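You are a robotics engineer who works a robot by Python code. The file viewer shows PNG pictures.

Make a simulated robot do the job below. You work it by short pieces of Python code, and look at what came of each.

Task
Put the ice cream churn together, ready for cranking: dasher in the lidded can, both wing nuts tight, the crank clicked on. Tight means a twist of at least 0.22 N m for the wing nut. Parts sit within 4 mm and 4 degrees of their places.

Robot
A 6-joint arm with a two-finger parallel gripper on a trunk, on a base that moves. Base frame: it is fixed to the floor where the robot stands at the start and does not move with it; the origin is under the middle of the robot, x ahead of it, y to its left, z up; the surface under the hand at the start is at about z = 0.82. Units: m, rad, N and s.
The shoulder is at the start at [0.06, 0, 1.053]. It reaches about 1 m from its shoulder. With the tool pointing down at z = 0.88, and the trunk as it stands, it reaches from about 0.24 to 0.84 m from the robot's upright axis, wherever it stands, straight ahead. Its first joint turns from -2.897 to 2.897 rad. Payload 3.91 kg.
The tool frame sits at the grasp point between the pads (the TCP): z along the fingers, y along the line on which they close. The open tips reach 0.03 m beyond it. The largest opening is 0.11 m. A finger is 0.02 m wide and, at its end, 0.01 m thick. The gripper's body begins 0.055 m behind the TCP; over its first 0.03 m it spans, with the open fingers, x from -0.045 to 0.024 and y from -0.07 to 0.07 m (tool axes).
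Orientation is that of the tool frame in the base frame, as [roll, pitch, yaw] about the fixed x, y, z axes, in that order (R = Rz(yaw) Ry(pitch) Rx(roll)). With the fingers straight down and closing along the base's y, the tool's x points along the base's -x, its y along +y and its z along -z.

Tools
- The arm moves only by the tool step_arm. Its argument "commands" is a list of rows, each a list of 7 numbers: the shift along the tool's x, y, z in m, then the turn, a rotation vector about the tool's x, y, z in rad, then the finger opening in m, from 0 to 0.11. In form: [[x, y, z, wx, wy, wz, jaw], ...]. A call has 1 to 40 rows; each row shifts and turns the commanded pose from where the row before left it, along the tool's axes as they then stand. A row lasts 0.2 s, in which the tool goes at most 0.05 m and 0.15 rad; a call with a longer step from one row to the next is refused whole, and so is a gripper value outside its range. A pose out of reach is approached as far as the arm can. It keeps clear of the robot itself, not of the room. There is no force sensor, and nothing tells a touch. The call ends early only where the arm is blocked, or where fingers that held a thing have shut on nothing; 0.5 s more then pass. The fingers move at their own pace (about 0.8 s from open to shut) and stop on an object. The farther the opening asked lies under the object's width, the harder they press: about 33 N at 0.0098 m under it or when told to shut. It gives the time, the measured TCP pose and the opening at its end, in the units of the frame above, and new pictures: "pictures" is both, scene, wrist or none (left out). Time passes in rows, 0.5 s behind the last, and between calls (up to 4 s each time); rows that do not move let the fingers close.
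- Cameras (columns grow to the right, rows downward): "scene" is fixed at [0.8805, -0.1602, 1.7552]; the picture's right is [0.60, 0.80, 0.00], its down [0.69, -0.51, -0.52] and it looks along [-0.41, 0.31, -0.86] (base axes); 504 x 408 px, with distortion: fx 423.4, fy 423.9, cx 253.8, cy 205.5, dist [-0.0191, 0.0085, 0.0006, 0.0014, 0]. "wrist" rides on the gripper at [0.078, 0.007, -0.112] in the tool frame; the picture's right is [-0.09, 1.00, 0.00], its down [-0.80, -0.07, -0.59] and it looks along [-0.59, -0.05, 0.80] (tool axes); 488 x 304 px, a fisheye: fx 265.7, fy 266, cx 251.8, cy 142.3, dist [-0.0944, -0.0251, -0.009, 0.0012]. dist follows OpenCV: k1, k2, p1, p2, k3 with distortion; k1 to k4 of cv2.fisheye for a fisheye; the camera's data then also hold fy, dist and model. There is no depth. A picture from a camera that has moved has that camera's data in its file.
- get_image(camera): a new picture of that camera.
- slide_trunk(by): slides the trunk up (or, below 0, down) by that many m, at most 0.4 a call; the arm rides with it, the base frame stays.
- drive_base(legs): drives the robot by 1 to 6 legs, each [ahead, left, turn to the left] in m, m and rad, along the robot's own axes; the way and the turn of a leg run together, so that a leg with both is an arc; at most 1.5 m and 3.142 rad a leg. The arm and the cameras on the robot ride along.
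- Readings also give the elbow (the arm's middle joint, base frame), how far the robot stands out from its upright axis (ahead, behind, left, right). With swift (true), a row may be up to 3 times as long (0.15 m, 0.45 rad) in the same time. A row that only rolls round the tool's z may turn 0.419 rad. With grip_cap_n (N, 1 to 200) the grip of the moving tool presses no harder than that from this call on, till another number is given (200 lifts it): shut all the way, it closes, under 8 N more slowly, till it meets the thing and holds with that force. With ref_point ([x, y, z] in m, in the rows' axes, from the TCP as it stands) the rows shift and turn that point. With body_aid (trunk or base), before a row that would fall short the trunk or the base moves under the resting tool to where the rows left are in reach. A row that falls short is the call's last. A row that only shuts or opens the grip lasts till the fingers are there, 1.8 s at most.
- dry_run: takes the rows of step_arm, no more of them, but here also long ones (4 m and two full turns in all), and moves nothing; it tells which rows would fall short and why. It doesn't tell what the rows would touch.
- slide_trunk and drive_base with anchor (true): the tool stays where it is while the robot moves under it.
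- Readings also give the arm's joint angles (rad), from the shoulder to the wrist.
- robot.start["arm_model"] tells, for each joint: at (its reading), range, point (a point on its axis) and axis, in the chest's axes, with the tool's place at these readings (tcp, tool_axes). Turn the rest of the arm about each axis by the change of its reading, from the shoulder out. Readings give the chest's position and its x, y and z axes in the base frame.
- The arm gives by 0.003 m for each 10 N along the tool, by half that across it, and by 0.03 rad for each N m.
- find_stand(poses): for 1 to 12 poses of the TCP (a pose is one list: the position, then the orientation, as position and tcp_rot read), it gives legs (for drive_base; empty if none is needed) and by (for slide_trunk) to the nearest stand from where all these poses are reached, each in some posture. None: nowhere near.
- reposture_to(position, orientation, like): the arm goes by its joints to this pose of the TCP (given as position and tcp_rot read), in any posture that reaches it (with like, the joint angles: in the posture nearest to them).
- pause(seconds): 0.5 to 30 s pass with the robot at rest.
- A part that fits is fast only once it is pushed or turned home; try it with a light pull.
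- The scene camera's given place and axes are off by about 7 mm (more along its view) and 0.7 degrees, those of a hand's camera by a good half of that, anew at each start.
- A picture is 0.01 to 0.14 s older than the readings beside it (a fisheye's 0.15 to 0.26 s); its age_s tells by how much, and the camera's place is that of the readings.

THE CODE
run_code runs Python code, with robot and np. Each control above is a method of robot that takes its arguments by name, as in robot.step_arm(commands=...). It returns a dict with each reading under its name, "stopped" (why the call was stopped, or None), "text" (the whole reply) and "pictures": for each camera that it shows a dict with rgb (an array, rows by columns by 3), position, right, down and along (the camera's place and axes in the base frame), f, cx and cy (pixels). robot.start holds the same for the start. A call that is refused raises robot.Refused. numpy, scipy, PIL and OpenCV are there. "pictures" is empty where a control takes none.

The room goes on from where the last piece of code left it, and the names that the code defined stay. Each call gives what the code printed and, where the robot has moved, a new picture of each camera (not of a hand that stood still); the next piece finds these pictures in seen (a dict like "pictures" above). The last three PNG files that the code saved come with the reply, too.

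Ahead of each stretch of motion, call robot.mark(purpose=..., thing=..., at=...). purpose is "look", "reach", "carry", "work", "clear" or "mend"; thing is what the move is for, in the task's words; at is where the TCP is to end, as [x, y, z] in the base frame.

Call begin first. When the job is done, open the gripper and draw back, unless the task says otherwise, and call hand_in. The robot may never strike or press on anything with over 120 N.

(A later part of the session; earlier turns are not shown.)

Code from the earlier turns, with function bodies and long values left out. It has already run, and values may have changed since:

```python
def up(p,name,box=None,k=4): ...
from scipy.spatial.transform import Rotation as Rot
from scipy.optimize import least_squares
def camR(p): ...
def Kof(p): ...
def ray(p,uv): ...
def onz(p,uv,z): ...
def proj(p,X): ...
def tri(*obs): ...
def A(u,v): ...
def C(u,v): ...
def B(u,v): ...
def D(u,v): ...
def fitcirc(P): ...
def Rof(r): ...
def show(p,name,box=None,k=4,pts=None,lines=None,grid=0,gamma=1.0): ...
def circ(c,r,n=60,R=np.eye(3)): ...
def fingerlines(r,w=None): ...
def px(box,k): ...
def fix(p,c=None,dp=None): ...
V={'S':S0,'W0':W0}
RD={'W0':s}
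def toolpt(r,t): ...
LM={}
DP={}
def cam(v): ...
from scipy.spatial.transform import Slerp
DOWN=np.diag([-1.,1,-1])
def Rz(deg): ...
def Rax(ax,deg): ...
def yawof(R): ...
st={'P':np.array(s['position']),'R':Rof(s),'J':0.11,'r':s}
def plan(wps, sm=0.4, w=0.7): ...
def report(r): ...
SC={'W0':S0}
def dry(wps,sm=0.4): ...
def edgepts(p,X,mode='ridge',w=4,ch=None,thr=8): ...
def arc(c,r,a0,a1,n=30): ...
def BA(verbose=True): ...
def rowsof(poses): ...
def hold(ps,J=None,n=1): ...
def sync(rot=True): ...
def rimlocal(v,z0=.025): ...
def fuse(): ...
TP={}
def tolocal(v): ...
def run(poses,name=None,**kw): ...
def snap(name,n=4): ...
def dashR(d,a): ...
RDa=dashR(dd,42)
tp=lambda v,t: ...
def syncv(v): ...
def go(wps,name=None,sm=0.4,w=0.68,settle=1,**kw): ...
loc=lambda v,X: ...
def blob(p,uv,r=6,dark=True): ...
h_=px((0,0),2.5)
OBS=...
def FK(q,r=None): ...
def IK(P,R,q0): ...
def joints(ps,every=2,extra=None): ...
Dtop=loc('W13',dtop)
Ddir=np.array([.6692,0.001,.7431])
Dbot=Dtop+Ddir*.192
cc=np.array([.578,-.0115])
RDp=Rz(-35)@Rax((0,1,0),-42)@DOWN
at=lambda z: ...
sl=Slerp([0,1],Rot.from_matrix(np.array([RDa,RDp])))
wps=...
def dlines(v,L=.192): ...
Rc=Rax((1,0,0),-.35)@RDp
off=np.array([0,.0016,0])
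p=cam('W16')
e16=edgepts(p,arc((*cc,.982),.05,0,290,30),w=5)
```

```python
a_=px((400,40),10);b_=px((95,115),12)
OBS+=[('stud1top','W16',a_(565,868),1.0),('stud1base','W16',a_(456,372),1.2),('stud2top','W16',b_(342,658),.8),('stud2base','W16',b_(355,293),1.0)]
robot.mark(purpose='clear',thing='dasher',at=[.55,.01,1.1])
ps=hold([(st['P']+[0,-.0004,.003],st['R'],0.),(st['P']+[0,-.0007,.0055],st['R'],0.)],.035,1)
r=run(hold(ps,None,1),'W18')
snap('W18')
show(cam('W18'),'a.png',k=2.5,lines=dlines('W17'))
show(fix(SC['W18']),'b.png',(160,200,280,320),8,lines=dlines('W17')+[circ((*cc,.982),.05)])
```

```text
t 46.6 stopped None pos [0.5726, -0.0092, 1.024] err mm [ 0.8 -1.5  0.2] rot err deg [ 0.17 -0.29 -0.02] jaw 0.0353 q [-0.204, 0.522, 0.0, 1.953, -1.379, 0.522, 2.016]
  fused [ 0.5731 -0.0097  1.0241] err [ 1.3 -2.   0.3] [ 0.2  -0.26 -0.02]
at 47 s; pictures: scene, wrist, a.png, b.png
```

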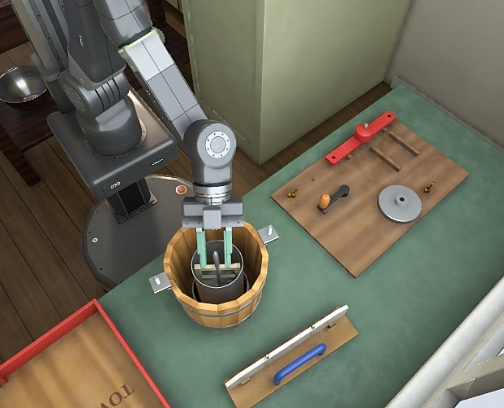

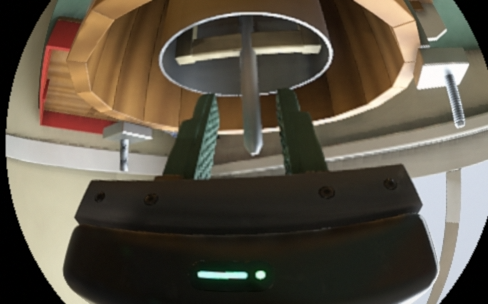

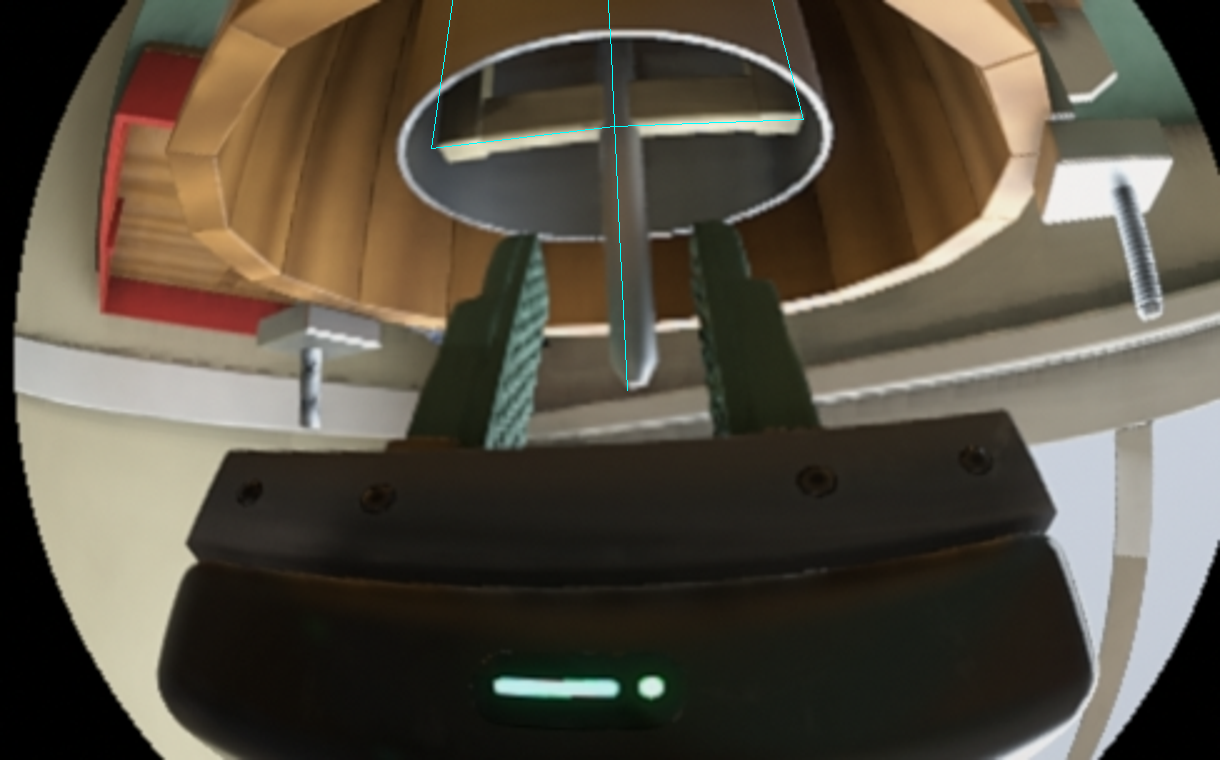

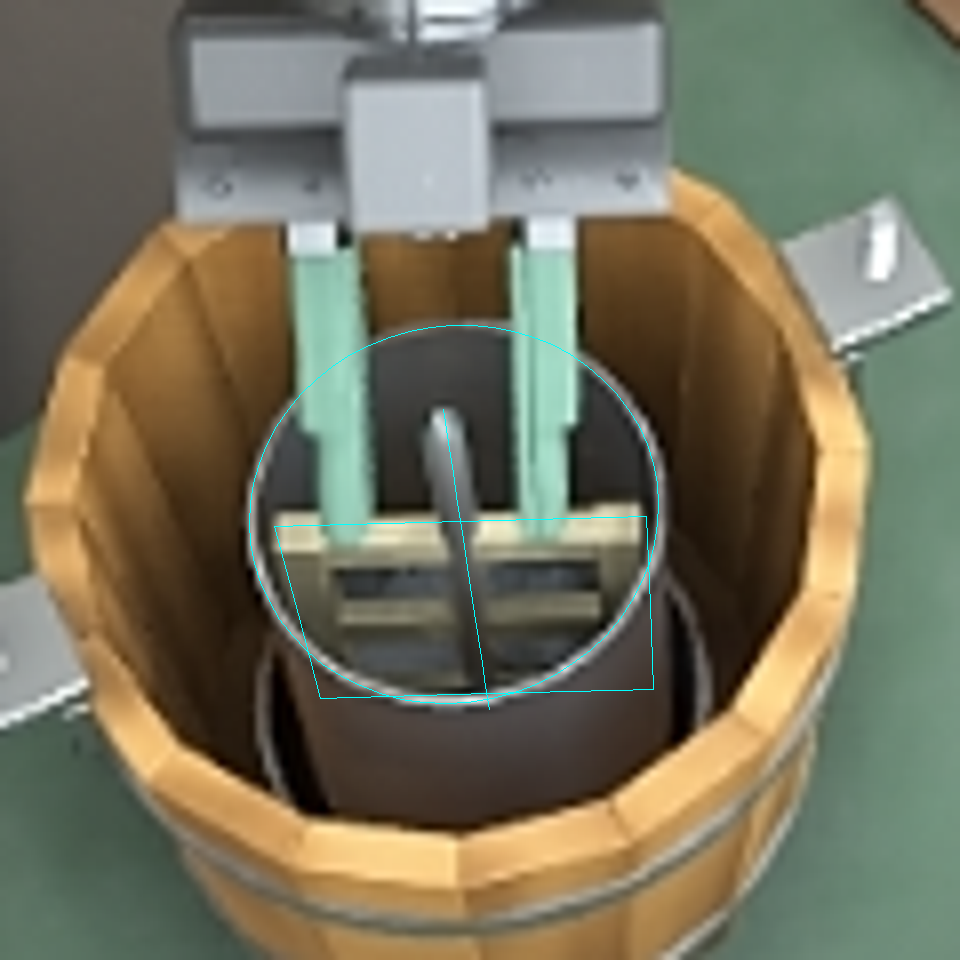

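```python
BA(['lid','nut','stud'])
print('cabinet',onz(cam('S'),[(259,165),(197,108),(380,82)],0))
print('table edge',onz(cam('S'),[(220,211),(100,297),(400,85)],.82))
lh=LM['lidhole']
E={}
for v,a0,a1 in(('W1',-80,150),('W2',-10,150),('W3',-80,150),('W11',-30,140),('W13',-50,140),('W14',-30,140)):
    E[v]=edgepts(cam(v),arc((lh[0],lh[1],.843),.054,a0,a1,16),'down',w=7)
o=least_squares(lambda x:np.concatenate([np.linalg.norm(onz(cam(v),e,x[2])[:,:2]-x[:2],axis=1)-x[3] for v,e in E.items()]),[lh[0],lh[1],.843,.054],loss='soft_l1',f_scale=.0005)
print('disc',o.x,np.std(o.fun)); ld=o.x
show(cam('W13'),'a.png',(345,65,480,235),6,lines=[circ(ld[:3],ld[3]),circ(lh,.015),circ(lh,.006),circ((*lh[:2],ld[2]),.015),circ((*lh[:2],.828),.048)],gamma=.7)
show(fix(SC['W18']),'b.png',(370,175,440,235),14,lines=[circ(ld[:3],ld[3]),circ(lh,.015),circ((*lh[:2],.828),.048)])
print(robot.find_stand(poses=[[.674,.576,.862,np.pi,0,np.pi],[.557,-.125,1.1,np.pi,0,np.pi],[.674,.576,.95,np.pi,0,np.pi]])['text'])
```

```text
cal {'s': array([0.0011, 0.006 , 0.0034, 0.0044, 0.0142, 0.0015]), 'w': array([ 0.0028,  0.001 ,  0.0009, -0.0067,  0.0054, -0.0095])} 
sd [0.002  0.0024 0.0019 0.0029 0.0022 0.002  0.0006 0.0005 0.0006 0.0024 0.0021 0.0015] cost 49.94847269311997 525
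canrim [0.6599 0.3459 0.9778 0.0507] [0.0005 0.0005 0.0008 0.0002]
can2 [0.6489 0.3025 0.9776 0.0502] [0.0005 0.0006 0.0009 0.0002]
can3 [ 0.5782 -0.011   0.9832  0.0497] [0.0006 0.0006 0.001  0.0002]
ring [ 0.5768 -0.0114  0.8544  0.0609] [0.001  0.0007 0.0024 0.0007]
lidhole [0.6622 0.4813 0.859 ] [0.0007 0.0006 0.0014]
nut1 [0.4774 0.2842 0.8363] [0.001  0.0011 0.0029]
nut2 [0.6743 0.5762 0.8394] [0.0012 0.0014 0.0021]
stud1base [0.5978 0.1029 1.0092] [0.0006 0.0005 0.0008]
stud1top [0.598  0.1029 1.0352] [0.0006 0.0005 0.0007]
stud2base [ 0.5571 -0.1249  1.0092] [0.0007 0.0009 0.0008]
stud2top [ 0.5572 -0.1249  1.035 ] [0.0007 0.0009 0.0007]
DP {'W0': array([ 0.1,  0.5,  0.4,  0.3, -0.5,  0.8]), 'W1': array([-0. ,  1.3,  0. ,  0.4,  0. ,  0.8]), 'W2': array([ 0. , -0.3, -0.2, -0.7,  0.1, -0.2]), 'W3': array([-1.2, -0.9,  0.9, -0.4,  0.8, -0.5]), 'W7': array([-0.1,  0.1, -0.3,  0. ,  0.1,  0.3]), 'W10': array([ 0.2,  0.1, -0.1,  0.4, -0.5,  0.2]), 'W11': array([-0. , -0.7, -0.7, -1. , -0.3,  0.5]), 'W12': array([ 0.2,  0.1, -0. ,  0.1, -0.1, -0. ]), 'W13': array([ 0.2, -0.2,  0.4, -0.2,  0.2, -0.5]), 'W14': array([ 0. ,  0.2, -0.3,  0.1,  0. , -0.3]), 'W16': array([ 0.1,  0. , -0. ,  0.3, -0. ,  0.1])}
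big: [('p1a', 'S', array([1.6, 0.2])), ('dfa', 'W0', array([ 1.3, -0.1])), ('known', 'W0', array([ 0.9, -1.2])), ('known', 'W0', array([-1.6, -0.2])), ('known', 'W0', array([-1.4, -0.3])), ('known', 'W11', array([-2.1, -0.3]))]
cabinet [[-0.1323  0.6636  0.    ]
 [-0.6569  0.6254  0.    ]
 [-0.1915  1.6111  0.    ]]
table edge [[ 0.4005  0.1087  0.82  ]
 [ 0.4241 -0.2387  0.82  ]
 [ 0.3593  0.8214  0.82  ]]
disc [0.6623 0.4812 0.8446 0.0536] 0.0002981619503586423
legs: [[0.075, 0.225, 0.0]]
by: 0.0
at 47 s; pictures: scene, wrist, a.png, b.png
```

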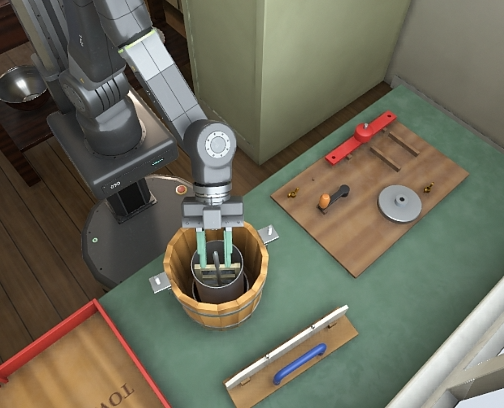

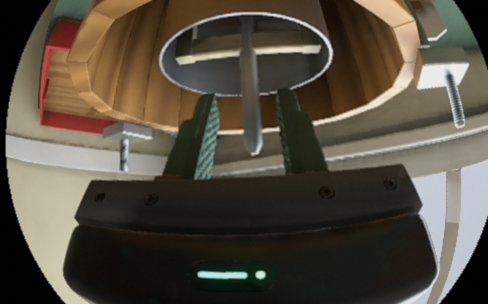

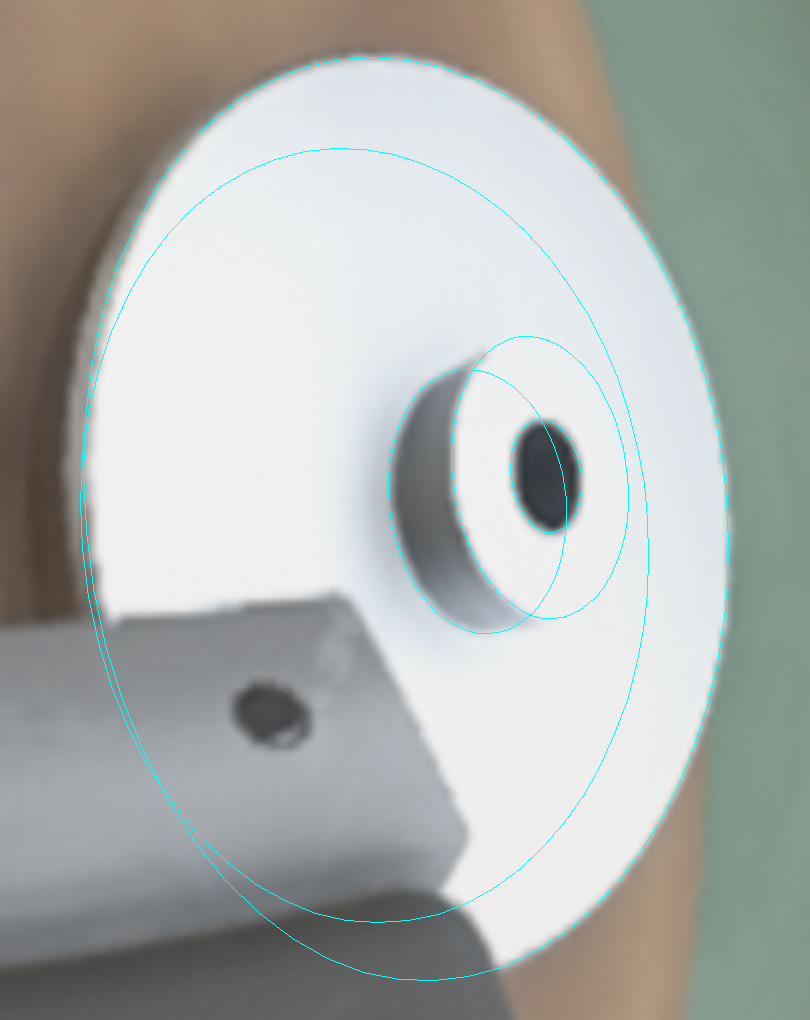

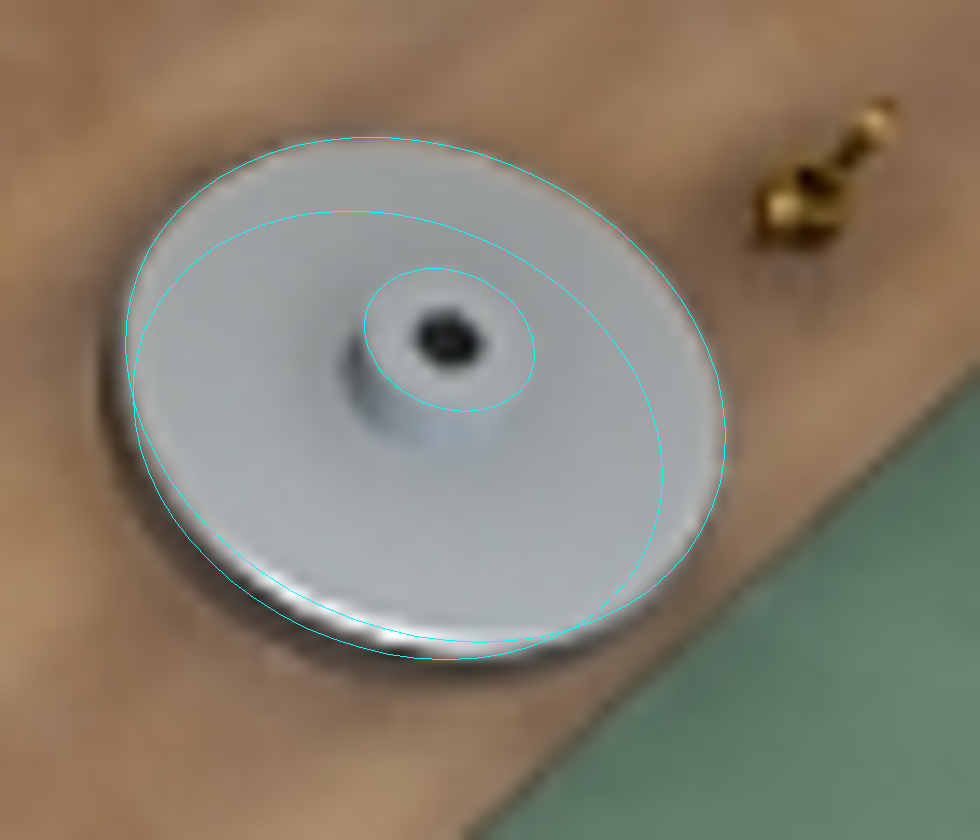

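```python
P=st['P'];R=st['R']
robot.mark(purpose='clear',thing='dasher',at=[.565,.03,1.12])
r=go([(P-R[:,2]*.02+[0,0,.04],None,None,.1),((.565,.03,1.12),DOWN,.055,.15)],'W19')
snap('W19')
show(cam('W19'),'a.png',(60,0,430,170),4,grid=20,pts=[LM[k] for k in ('stud1base','stud2base','stud1top','stud2top')]+[(*cc,1.034),(*cc,.971),(*cc,.838)])
show(fix(SC['W19']),'b.png',(160,200,280,320),8,pts=[(*cc,1.034)],grid=10)
```

```text
t 49.6 stopped None pos [0.566, 0.0293, 1.1197] err mm [ 1.  -0.7 -0.3] rot err deg [ 0.32 -0.17  0.09] jaw 0.0547 q [-0.185, 0.494, 0.0, 1.3, 0.005, 1.342, 0.182]
  fused [0.5658 0.0293 1.1197] err [ 0.8 -0.7 -0.3] [ 0.38 -0.16  0.09]
at 50 s; pictures: scene, wrist, a.png, b.png
```

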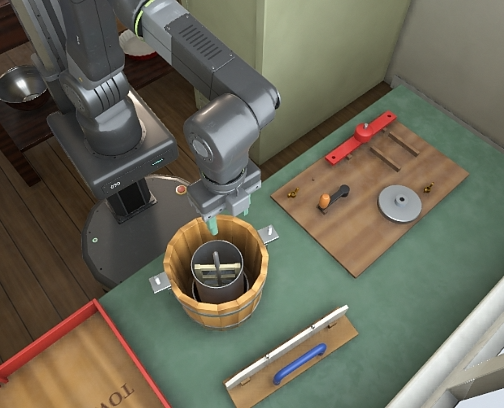

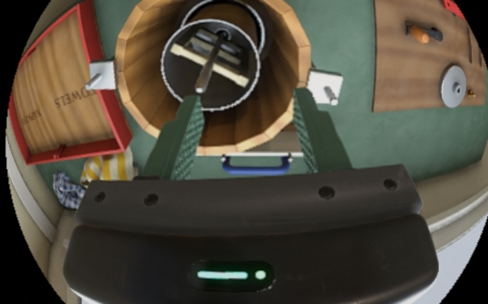

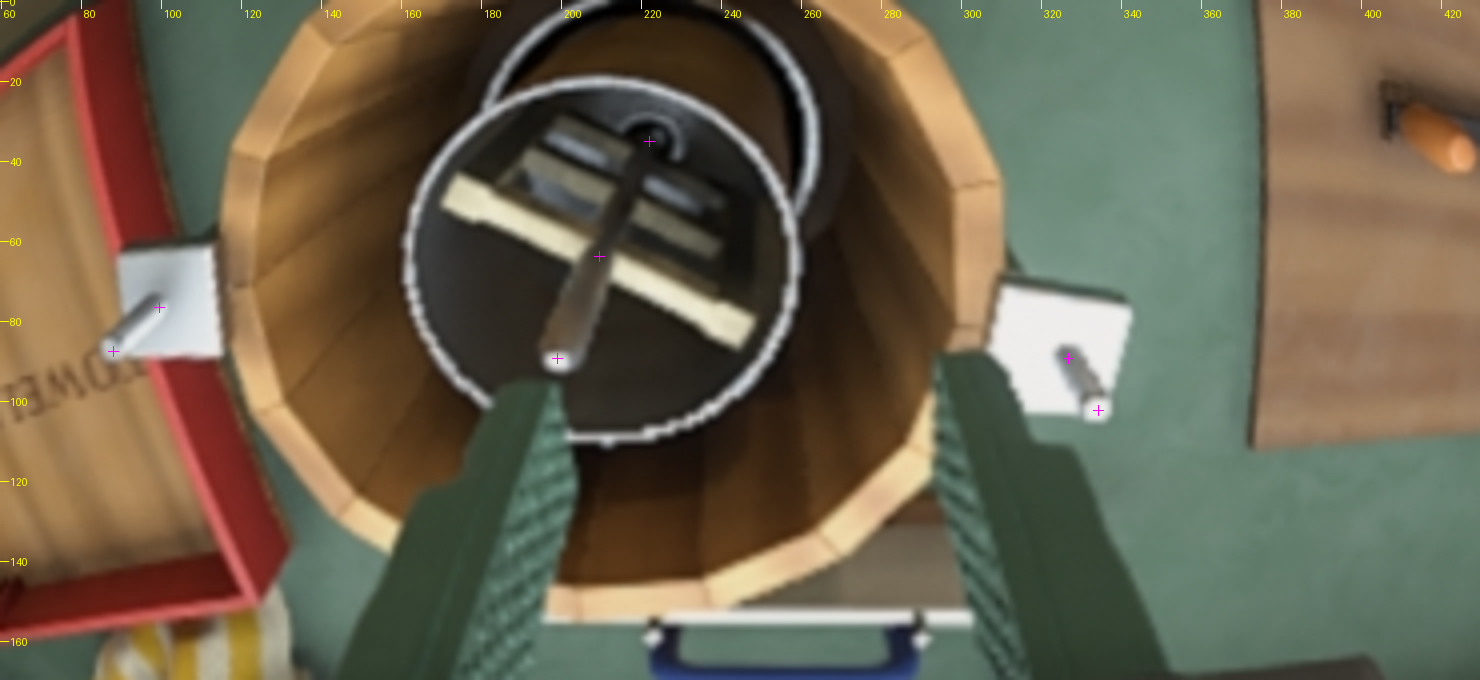

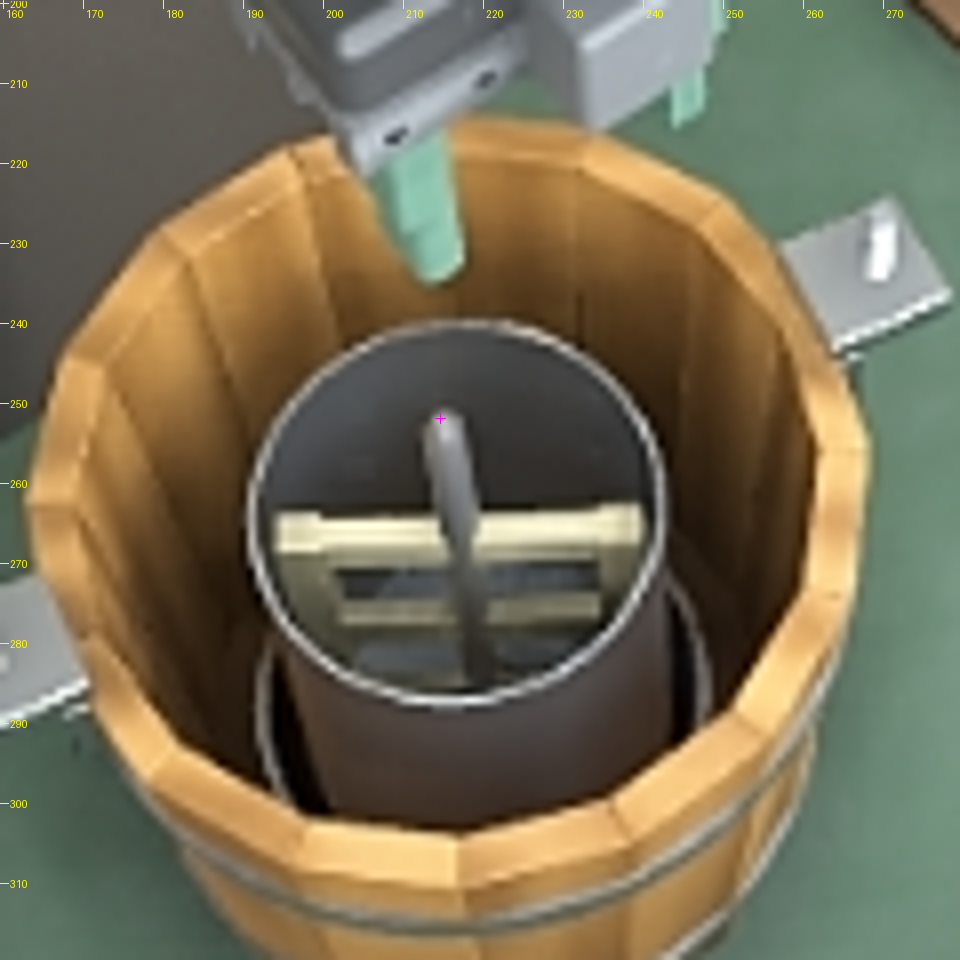

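```python
a_=px((60,0),4);b_=px((160,200),8)
OBS+=[('stud2top','W19',a_(112,348),.5),('stud2base','W19',a_(157,304),.8),('stud1top','W19',a_(1097,409),.5),('stud1base','W19',a_(1067,357),.7),('boardc','W19',a_(1254,450),.6),
('shaft','W19',a_(558,361),.5),('shaft','S',b_(446,420),.6),('shaft','W18',h_(637,386),.7)]
robot.mark(purpose='reach',thing='lid',at=[.6622,.4813,.877])
r=robot.drive_base(legs=[[0,.16,0]]); print(r['text'])
st['r']=r; old=RD['W19']
dh=r['robot x, y, heading'][2]-old['robot x, y, heading'][2]
st['P']=np.array(r['position']); st['R']=Rz(yawof(Rof(r)))@DOWN
if not r['stopped']:
    r=go([((.6,.3,1.09),DOWN,.055,.2),((.6622,.4813,.965),DOWN,.055,.2),((.6622,.4813,.93),DOWN,.055,.1)],'W20',settle=2)
    snap('W20')
    show(cam('W20'),'a.png',k=2.5,lines=[circ(ld[:3],ld[3]),circ(lh,.015),circ(lh,.0055)],pts=[LM['nut2']])
```

```text
time_s: 51.3
position: [0.5647, 0.1891, 1.1208]
tcp_rot: [3.138, 0.004, -3.14]
gripper_width: 0.0547
joint angles: [-0.187, 0.494, 0.0, 1.3, 0.005, 1.342, 0.183]
elbow: [0.2173, 0.1875, 1.4532]
trunk travel left (down, up): [-0.468, 0.072]
robot x, y, heading: [0.0034, 0.1595, 0.0]
stands out: [0.61, 0.28, 0.28, 0.28]
chest position: [0.0011, 0.1597, 1.0519]
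chest axes: [[1.0, 0.0, -0.0011], [0.0, 1.0, -0.0003], [0.0011, 0.0003, 1.0]]
t 55.0 stopped None pos [0.662, 0.4819, 0.9324] err mm [-0.2  0.6  2.4] rot err deg [ 0.21 -0.23  0.09] jaw 0.0547 q [-0.586, 1.07, 0.0, 0.833, 0.002, 1.232, 0.585]
  fused [0.6619 0.4818 0.9321] err [-0.3  0.5  2.1] [ 0.23 -0.2   0.1 ]
at 55 s; pictures: scene, wrist, a.png
```

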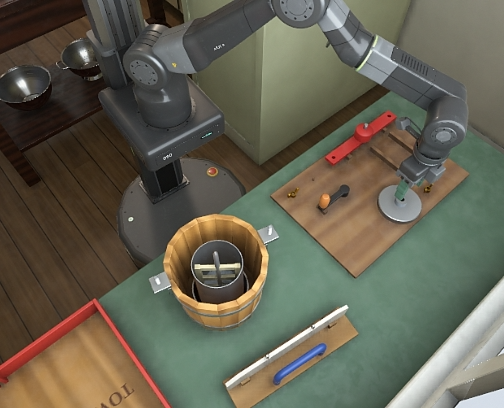

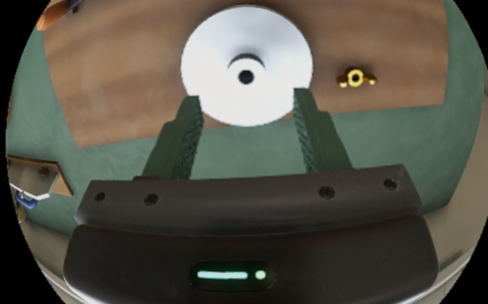

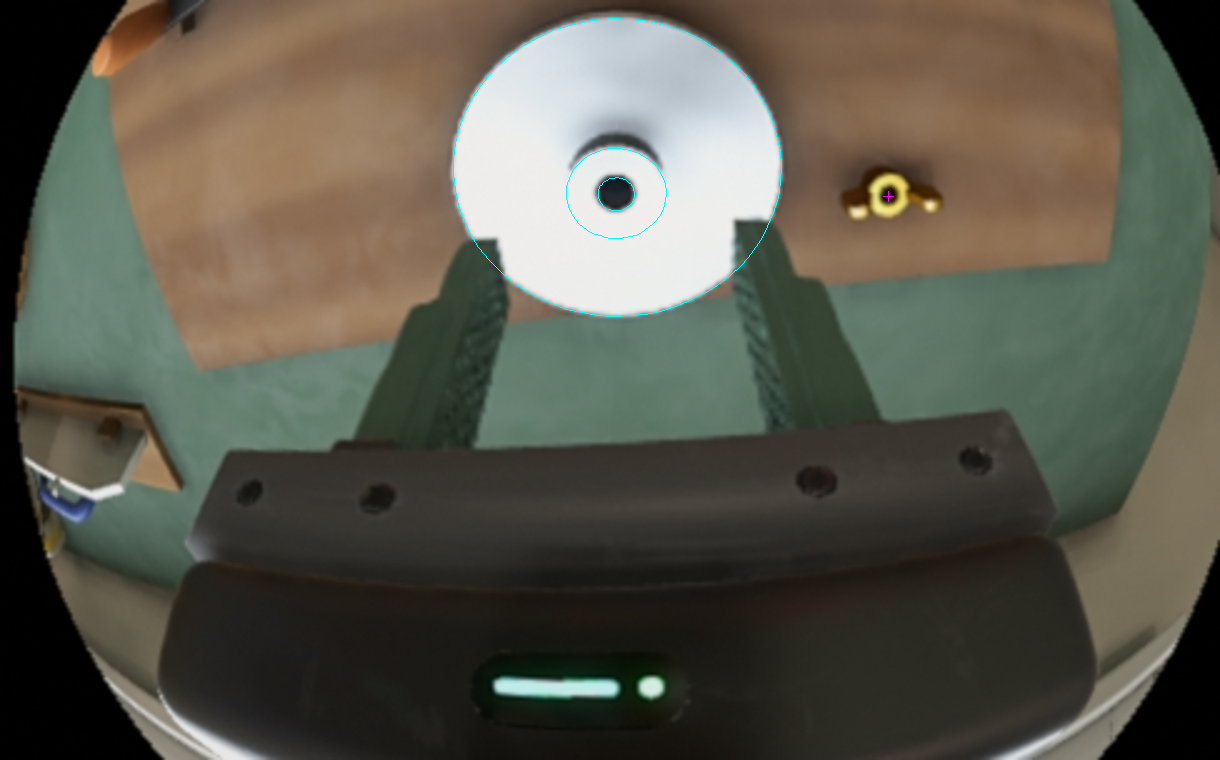

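```python
OBS+=[('lidhole','W20',blob(V['W20'],h_(616,193),11),.3),('nut2','W20',blob(V['W20'],h_(889,194),5),.4),('boardc','W20',h_(201,371),.8),('boardc2','W20',h_(1108,262),.8)]
def syncv(v): st['P']=TP[v][0].copy(); st['R']=TP[v][1].copy()
syncv('W20')
r=go([((.6621,.4812,.877),DOWN,.046,.07)],'W21',settle=0)
if not r['stopped']:
    r=run(hold([],0.0,2),'W22'); snap('W22')
    show(cam('W22'),'a.png',k=2.5,lines=[circ(ld[:3],ld[3]),circ(lh,.015),circ(lh,.0055)],pts=[LM['nut2']])
    show(cam('W22'),'b.png',(350,70,420,130),14,grid=10,gamma=.7)
    show(cam('W20'),'c.png',(325,50,395,110),14,grid=10,gamma=.7)
```

```text
t 56.8 stopped None pos [0.6639, 0.4812, 0.876] err mm [ 1.8  0.  -1. ] rot err deg [-0.03  0.11  0.09] jaw 0.0452 q [-0.585, 1.145, 0.0, 0.846, 0.002, 1.148, 0.583]
  fused [0.6638 0.4804 0.8757] err [ 1.7 -0.8 -1.3] [-0.02  0.08  0.12]
t 58.0 stopped None pos [0.6644, 0.4814, 0.8762] err mm [ 2.3  0.2 -0.8] rot err deg [-0.15  0.11  0.09] jaw 0.0294 q [-0.585, 1.147, 0.0, 0.843, 0.0, 1.152, 0.583]
  fused [0.6649 0.4804 0.8766] err [ 2.8 -0.8 -0.4] [-0.08  0.12  0.08]
at 58 s; pictures: scene, wrist, a.png, b.png, c.png
```

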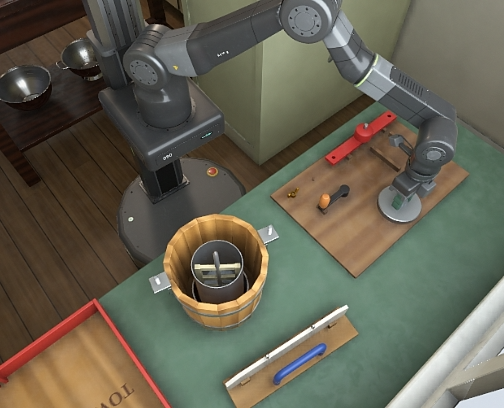

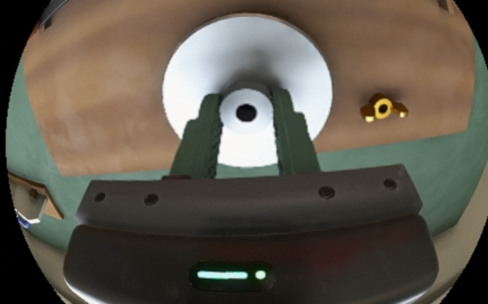

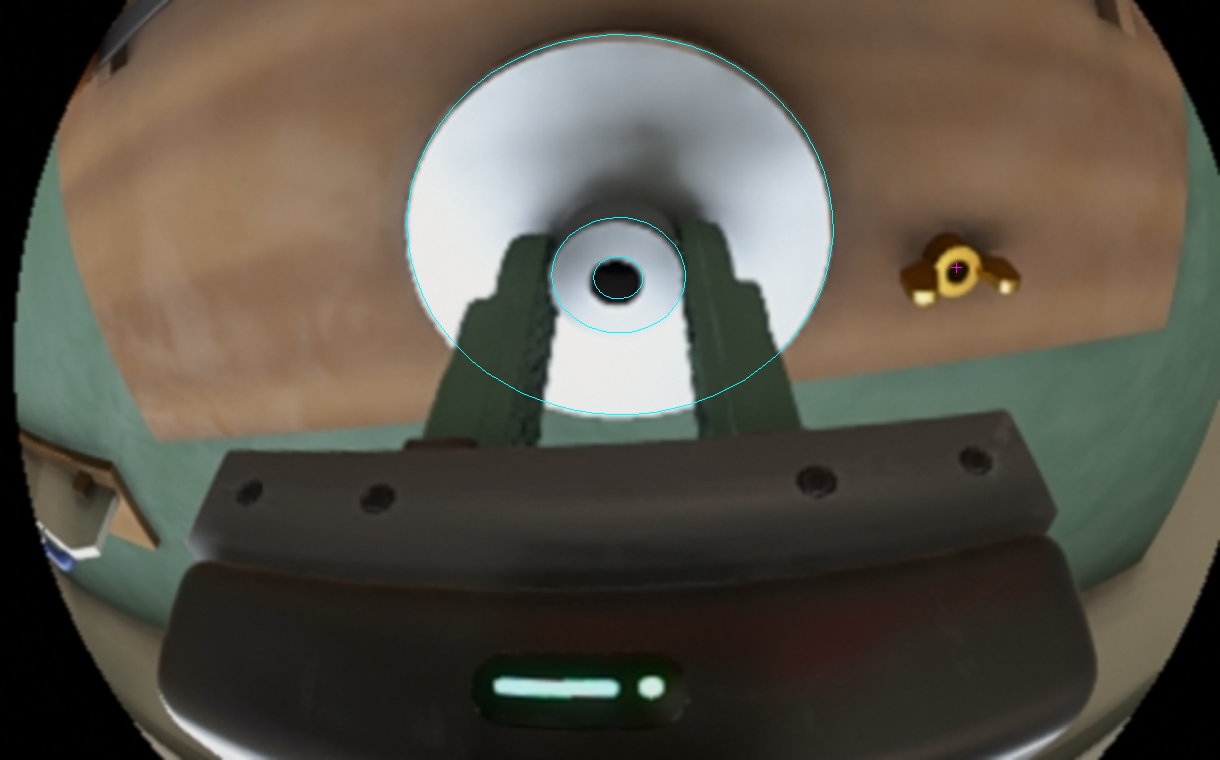

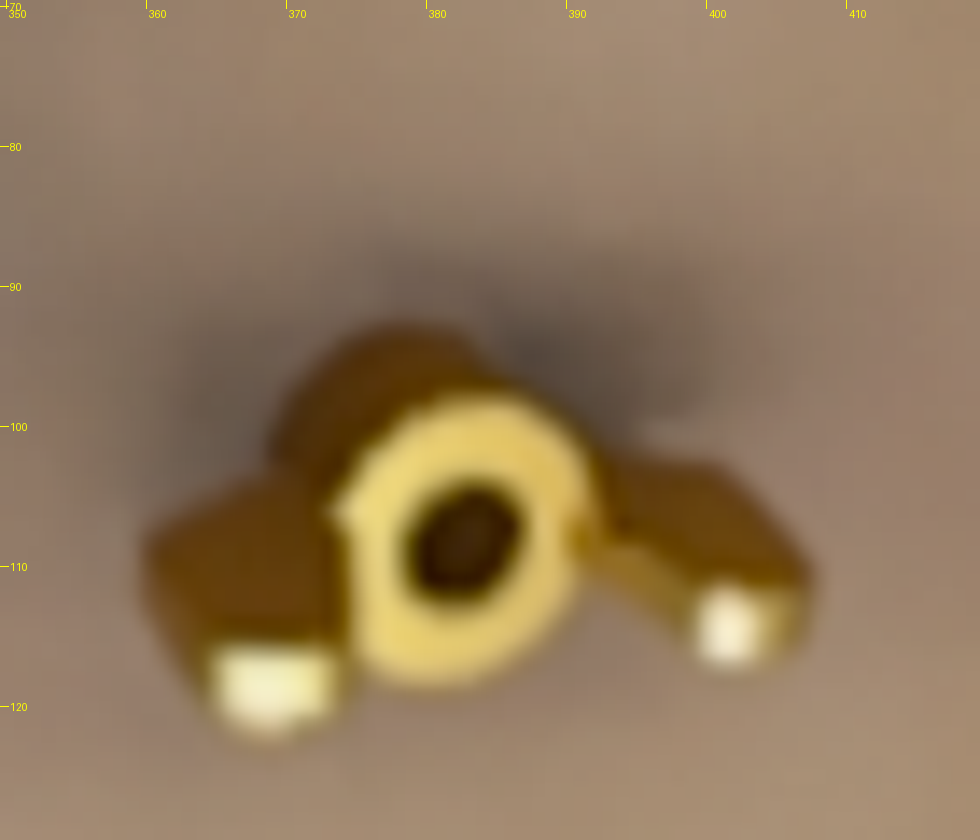

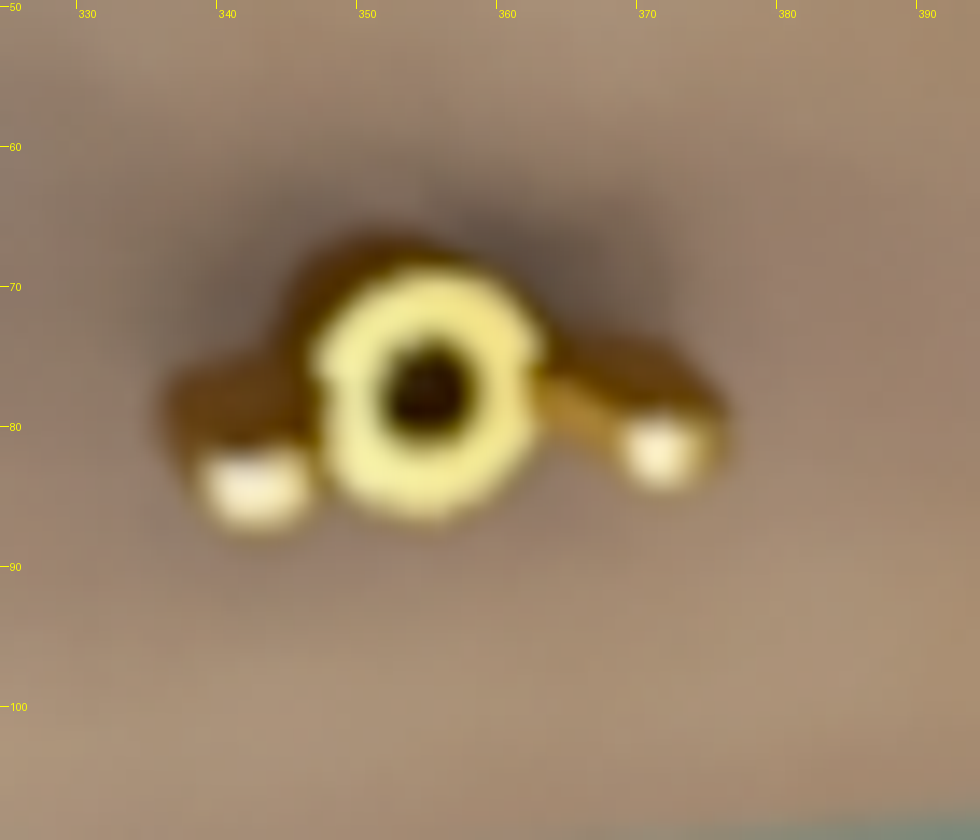

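```python
b_=px((350,70),14)
OBS+=[('nut2','W22',b_(465,541),.4),('boardc','W22',h_(156,442),.8),('boardc2','W22',h_(1166,328),.8),('lidhole','W21',blob(V['W21'],h_(616,283),14),.4),('nut2','W21',blob(V['W21'],b_(465,541),6),.5)]
BA(['lid','nut','stud','shaft','board'])
uv=blob(V['W22'],h_(616,283),14); print(uv,OBS[-2])
zl=LM['lidhole'][2]-(TP['W22'][0][2]+DP['W22'][2]); hl=onz(tolocal('W22'),uv,zl); print('hole in hand',hl)
sh=LM['shaft']; tg=sh[:2]-hl[:2]
st['P']=st['P']+[.0012,-.0003,-.001]
robot.mark(purpose='carry',thing='lid',at=[tg[0],tg[1],1.018])
P=st['P']
r=go([(P+[0,0,.04],None,None,.1),((.63,.3,1.12),None,None,.2),((.585,.02,1.125),None,None,.2),((*tg,1.11),None,None,.1),((*tg,1.09),None,None,.05)],'W23',settle=2)
snap('W23')
hl2=onz(tolocal('W23'),blob(V['W23'],uv,14),zl);print(hl2)
show(cam('W23'),'a.png',k=3,pts=[LM[k] for k in ('stud1base','stud2base','stud1top','stud2top','shaft')])
```

```text
cal {'s': array([0.0007, 0.0059, 0.0037, 0.0041, 0.0148, 0.0007]), 'w': array([ 0.0027,  0.0009,  0.0011, -0.0071,  0.0064, -0.0093])} 
sd [0.0019 0.0023 0.0017 0.0027 0.0021 0.0019 0.0005 0.0005 0.0006 0.0022 0.0019 0.0014] cost 58.30637374035334 589
canrim [0.6599 0.3459 0.978  0.0506] [0.0005 0.0005 0.0008 0.0002]
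can2 [0.6489 0.3025 0.9778 0.0501] [0.0005 0.0006 0.0008 0.0002]
can3 [ 0.5784 -0.0108  0.9832  0.0497] [0.0006 0.0005 0.0009 0.0002]
ring [ 0.577  -0.0112  0.8543  0.0609] [0.001  0.0006 0.0022 0.0006]
boardc [0.7377 0.2569 0.8289] [0.0008 0.0008 0.0011]
boardc2 [0.707  0.7133 0.8289] [0.0009 0.0015 0.0012]
lidhole [0.662  0.4813 0.8594] [0.0006 0.0004 0.001 ]
nut1 [0.4777 0.2843 0.8364] [0.0009 0.0011 0.0028]
nut2 [0.6744 0.5763 0.8395] [0.001  0.001  0.0017]
shaft [ 0.5796 -0.0107  1.0344] [0.0007 0.0007 0.0008]
stud1base [0.598  0.103  1.0091] [0.0005 0.0005 0.0007]
stud1top [0.5982 0.103  1.0351] [0.0005 0.0004 0.0006]
stud2base [ 0.5572 -0.1247  1.0091] [0.0007 0.0008 0.0007]
stud2top [ 0.5572 -0.1246  1.0348] [0.0006 0.0008 0.0007]
DP {'W0': array([ 0.1,  0.4,  0.4,  0.1, -0.8,  0.8]), 'W1': array([-0.1,  1.3,  0.1,  0.4,  0.2,  0.9]), 'W2': array([-0.1, -0.3, -0.2, -0.5,  0.1, -0.2]), 'W3': array([-1.2, -1. ,  0.9, -0.4,  0.9, -0.4]), 'W7': array([-0. ,  0.2, -0.3,  0.1,  0. ,  0.3]), 'W10': array([ 0.2,  0.1, -0.1,  0.7, -0.8, -0.1]), 'W11': array([-0. , -0.7, -0.7, -0.9, -0.3,  0.4]), 'W12': array([ 0.2,  0.1, -0. ,  0.1, -0.2, -0. ]), 'W13': array([ 0.3, -0.2,  0.5, -0.1,  0.1, -0.6]), 'W14': array([ 0. ,  0.2, -0.2,  0.2, -0. , -0.3]), 'W16': array([ 0.1,  0.1, -0. ,  0.4, -0.1,  0.2]), 'W18': array([-0.5, -0.7, -0.1, -0. ,  0.1, -0.6]), 'W19': array([ 0.6,  0.4,  0.1, -0. , -0.5,  0.8]), 'W20': array([ 0.5,  0.2, -0. , -0.2, -0.4, -0.4]), 'W21': array([-0. , -0.2,  0.1, -0.2, -0. ,  0.1]), 'W22': array([-0.6, -0. , -0.5,  0. ,  0.9, -0.1])}
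big: [('p1a', 'S', array([1.7, 0.3])), ('dfa', 'W0', array([ 1.2, -0.1])), ('known', 'W0', array([ 0.9, -1.3])), ('known', 'W0', array([-1.5, -0.2])), ('known', 'W0', array([-1.2, -0.4])), ('known', 'W11', array([-2. , -0.3]))]
(np.float64(245.7760290250583), np.float64(112.3612537850211)) ('lidhole', 'W21', (np.float64(247.4768743616308), np.float64(113.32628591997339)), 0.4)
hole in hand [-0.0023  0.0002 -0.0167]
t 63.7 stopped None pos [0.5815, -0.0114, 1.0896] err mm [-0.3 -0.5 -0.4] rot err deg [-0.03  0.23  0.09] jaw 0.0294 q [0.195, 0.613, 0.0, 1.21, -0.002, 1.321, -0.197]
  fused [ 0.5814 -0.0111  1.09  ] err [-0.4 -0.2  0. ] [-0.03  0.16  0.06]
[-0.0019  0.0003 -0.0167]
at 64 s; pictures: scene, wrist, a.png
```

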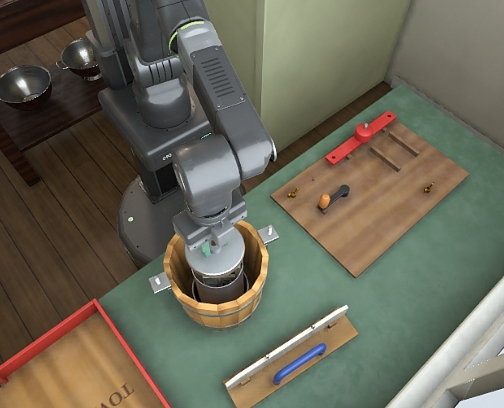

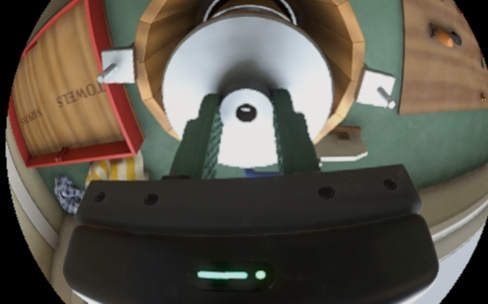

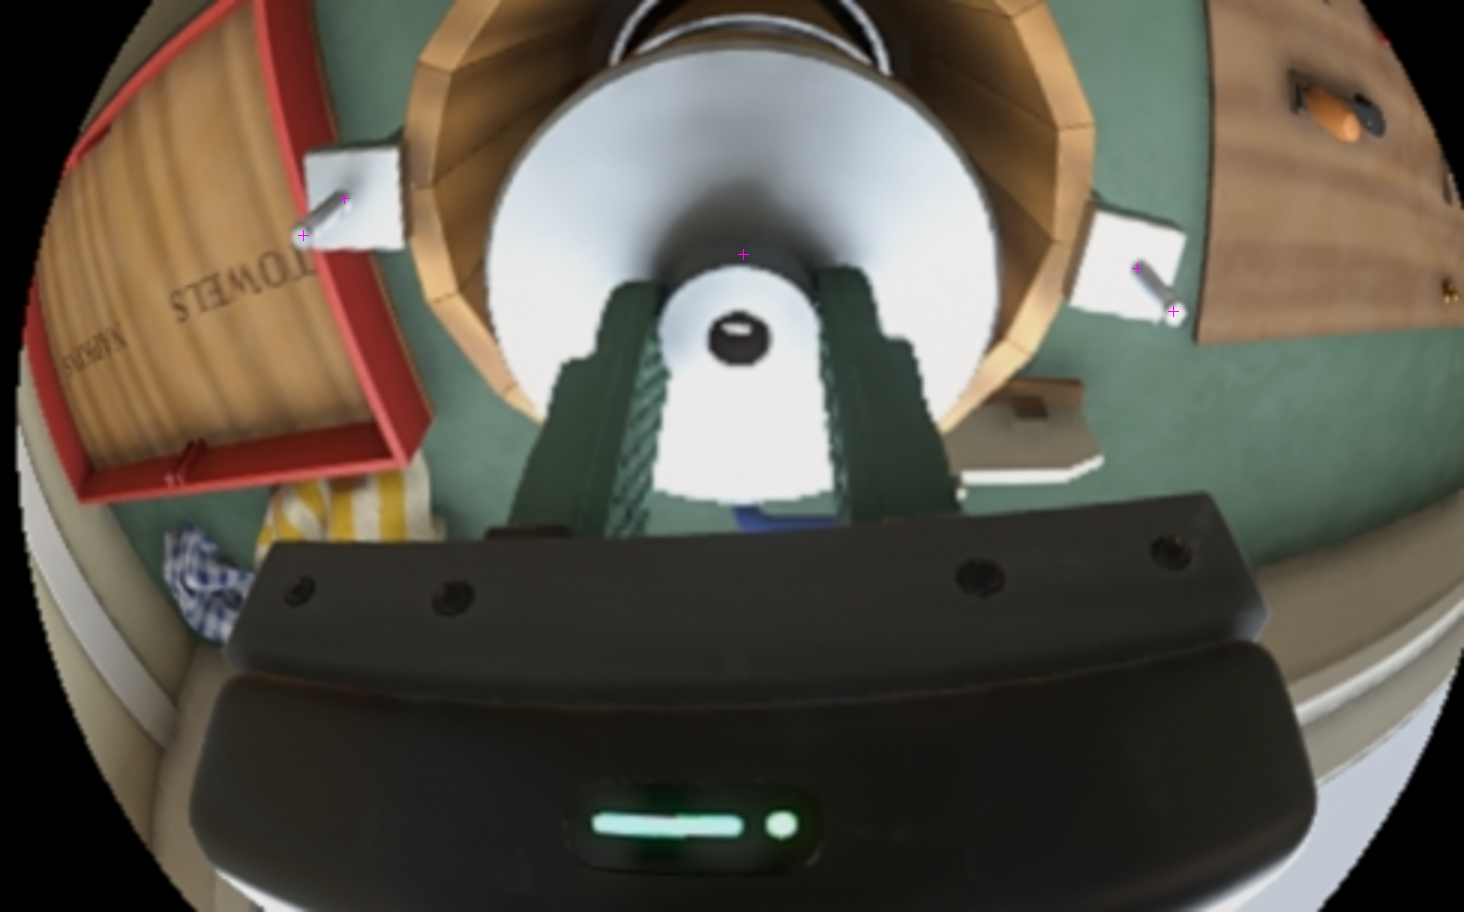

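```python
tg2=np.array([.5785,-.0108])-hl[:2]
r=go([((*tg,1.07),None,None,.035),((*tg2,1.035),None,None,.06),((*tg2,1.017),None,None,.03)],'W24',settle=1)
snap('W24')
show(cam('W24'),'a.png',k=3,pts=[LM[k] for k in ('stud1base','stud2base','stud1top','stud2top','shaft')])
show(fix(SC['W24']),'b.png',(160,200,280,320),8,lines=[circ((.5785,-.0108,.982),.0536)])
```

```text
t 66.1 stopped None pos [0.5791, -0.0109, 1.0161] err mm [-1.7  0.1 -0.9] rot err deg [-0.03  0.23  0.09] jaw 0.0294 q [0.194, 0.688, 0.0, 1.309, -0.002, 1.147, -0.195]
  fused [ 0.5791 -0.0109  1.0163] err [-1.7  0.1 -0.7] [-0.    0.23  0.04]
at 66 s; pictures: scene, wrist, a.png, b.png
```

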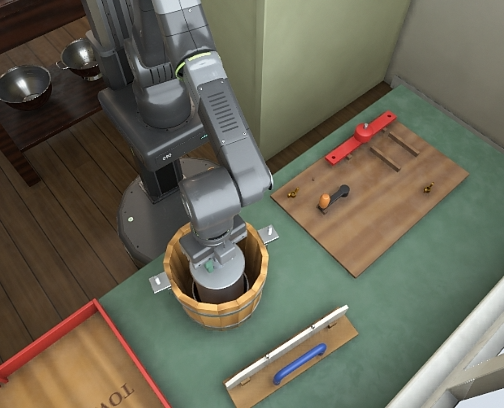

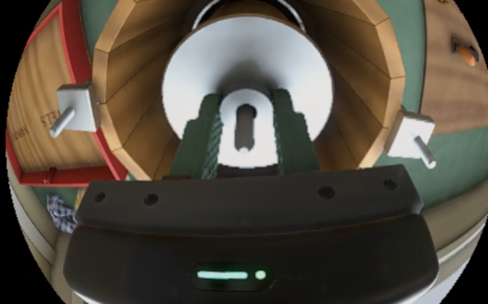

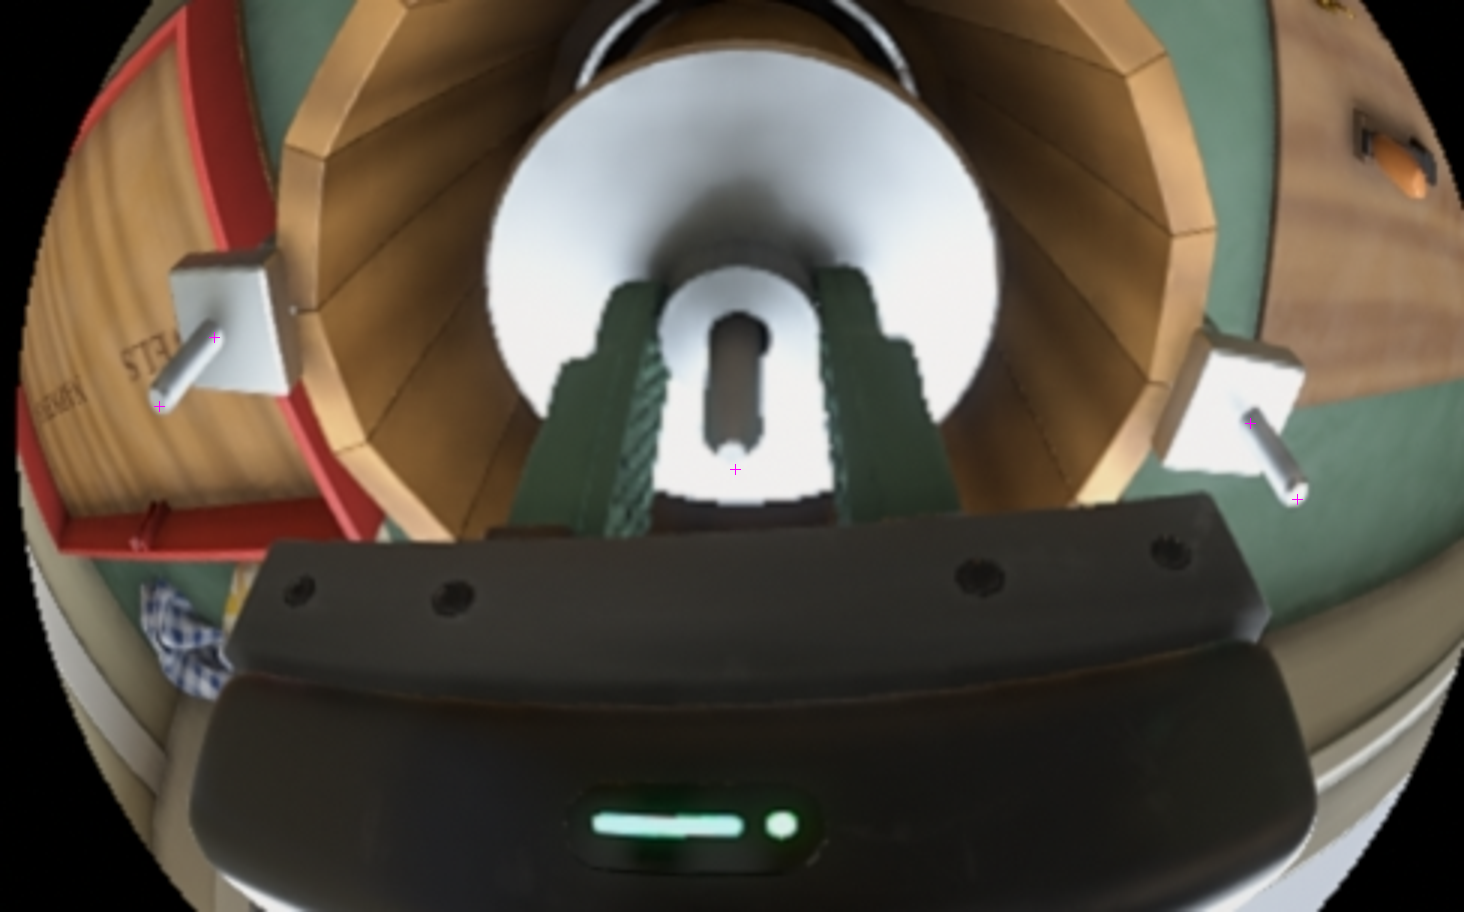

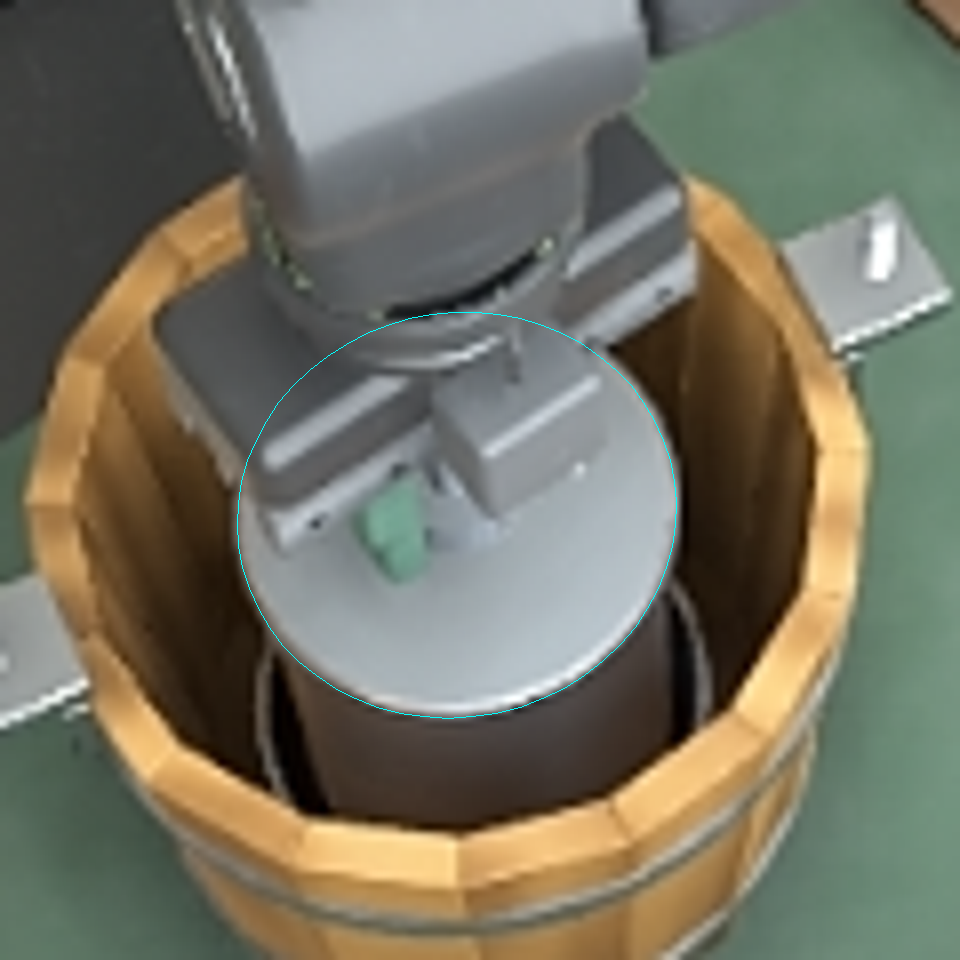

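```python
robot.mark(purpose='work',thing='lid',at=[tg2[0],tg2[1],1.015])
r=go([((*tg2,1.012),None,None,.02)],'W25',sm=.2,settle=1)
show(cam('W25'),'a.png',k=3,pts=[LM[k] for k in ('stud1base','stud2base','stud1top','stud2top','shaft')])
```

```text
t 67.0 stopped None pos [0.5791, -0.0108, 1.016] err mm [-1.7  0.2  4. ] rot err deg [-0.15  0.11  0.09] jaw 0.0294 q [0.194, 0.691, 0.0, 1.307, -0.002, 1.145, -0.194]
  fused [ 0.5791 -0.0108  1.0161] err [-1.7  0.2  4.1] [-0.07  0.15  0.05]
at 67 s; pictures: scene, wrist, a.png
```

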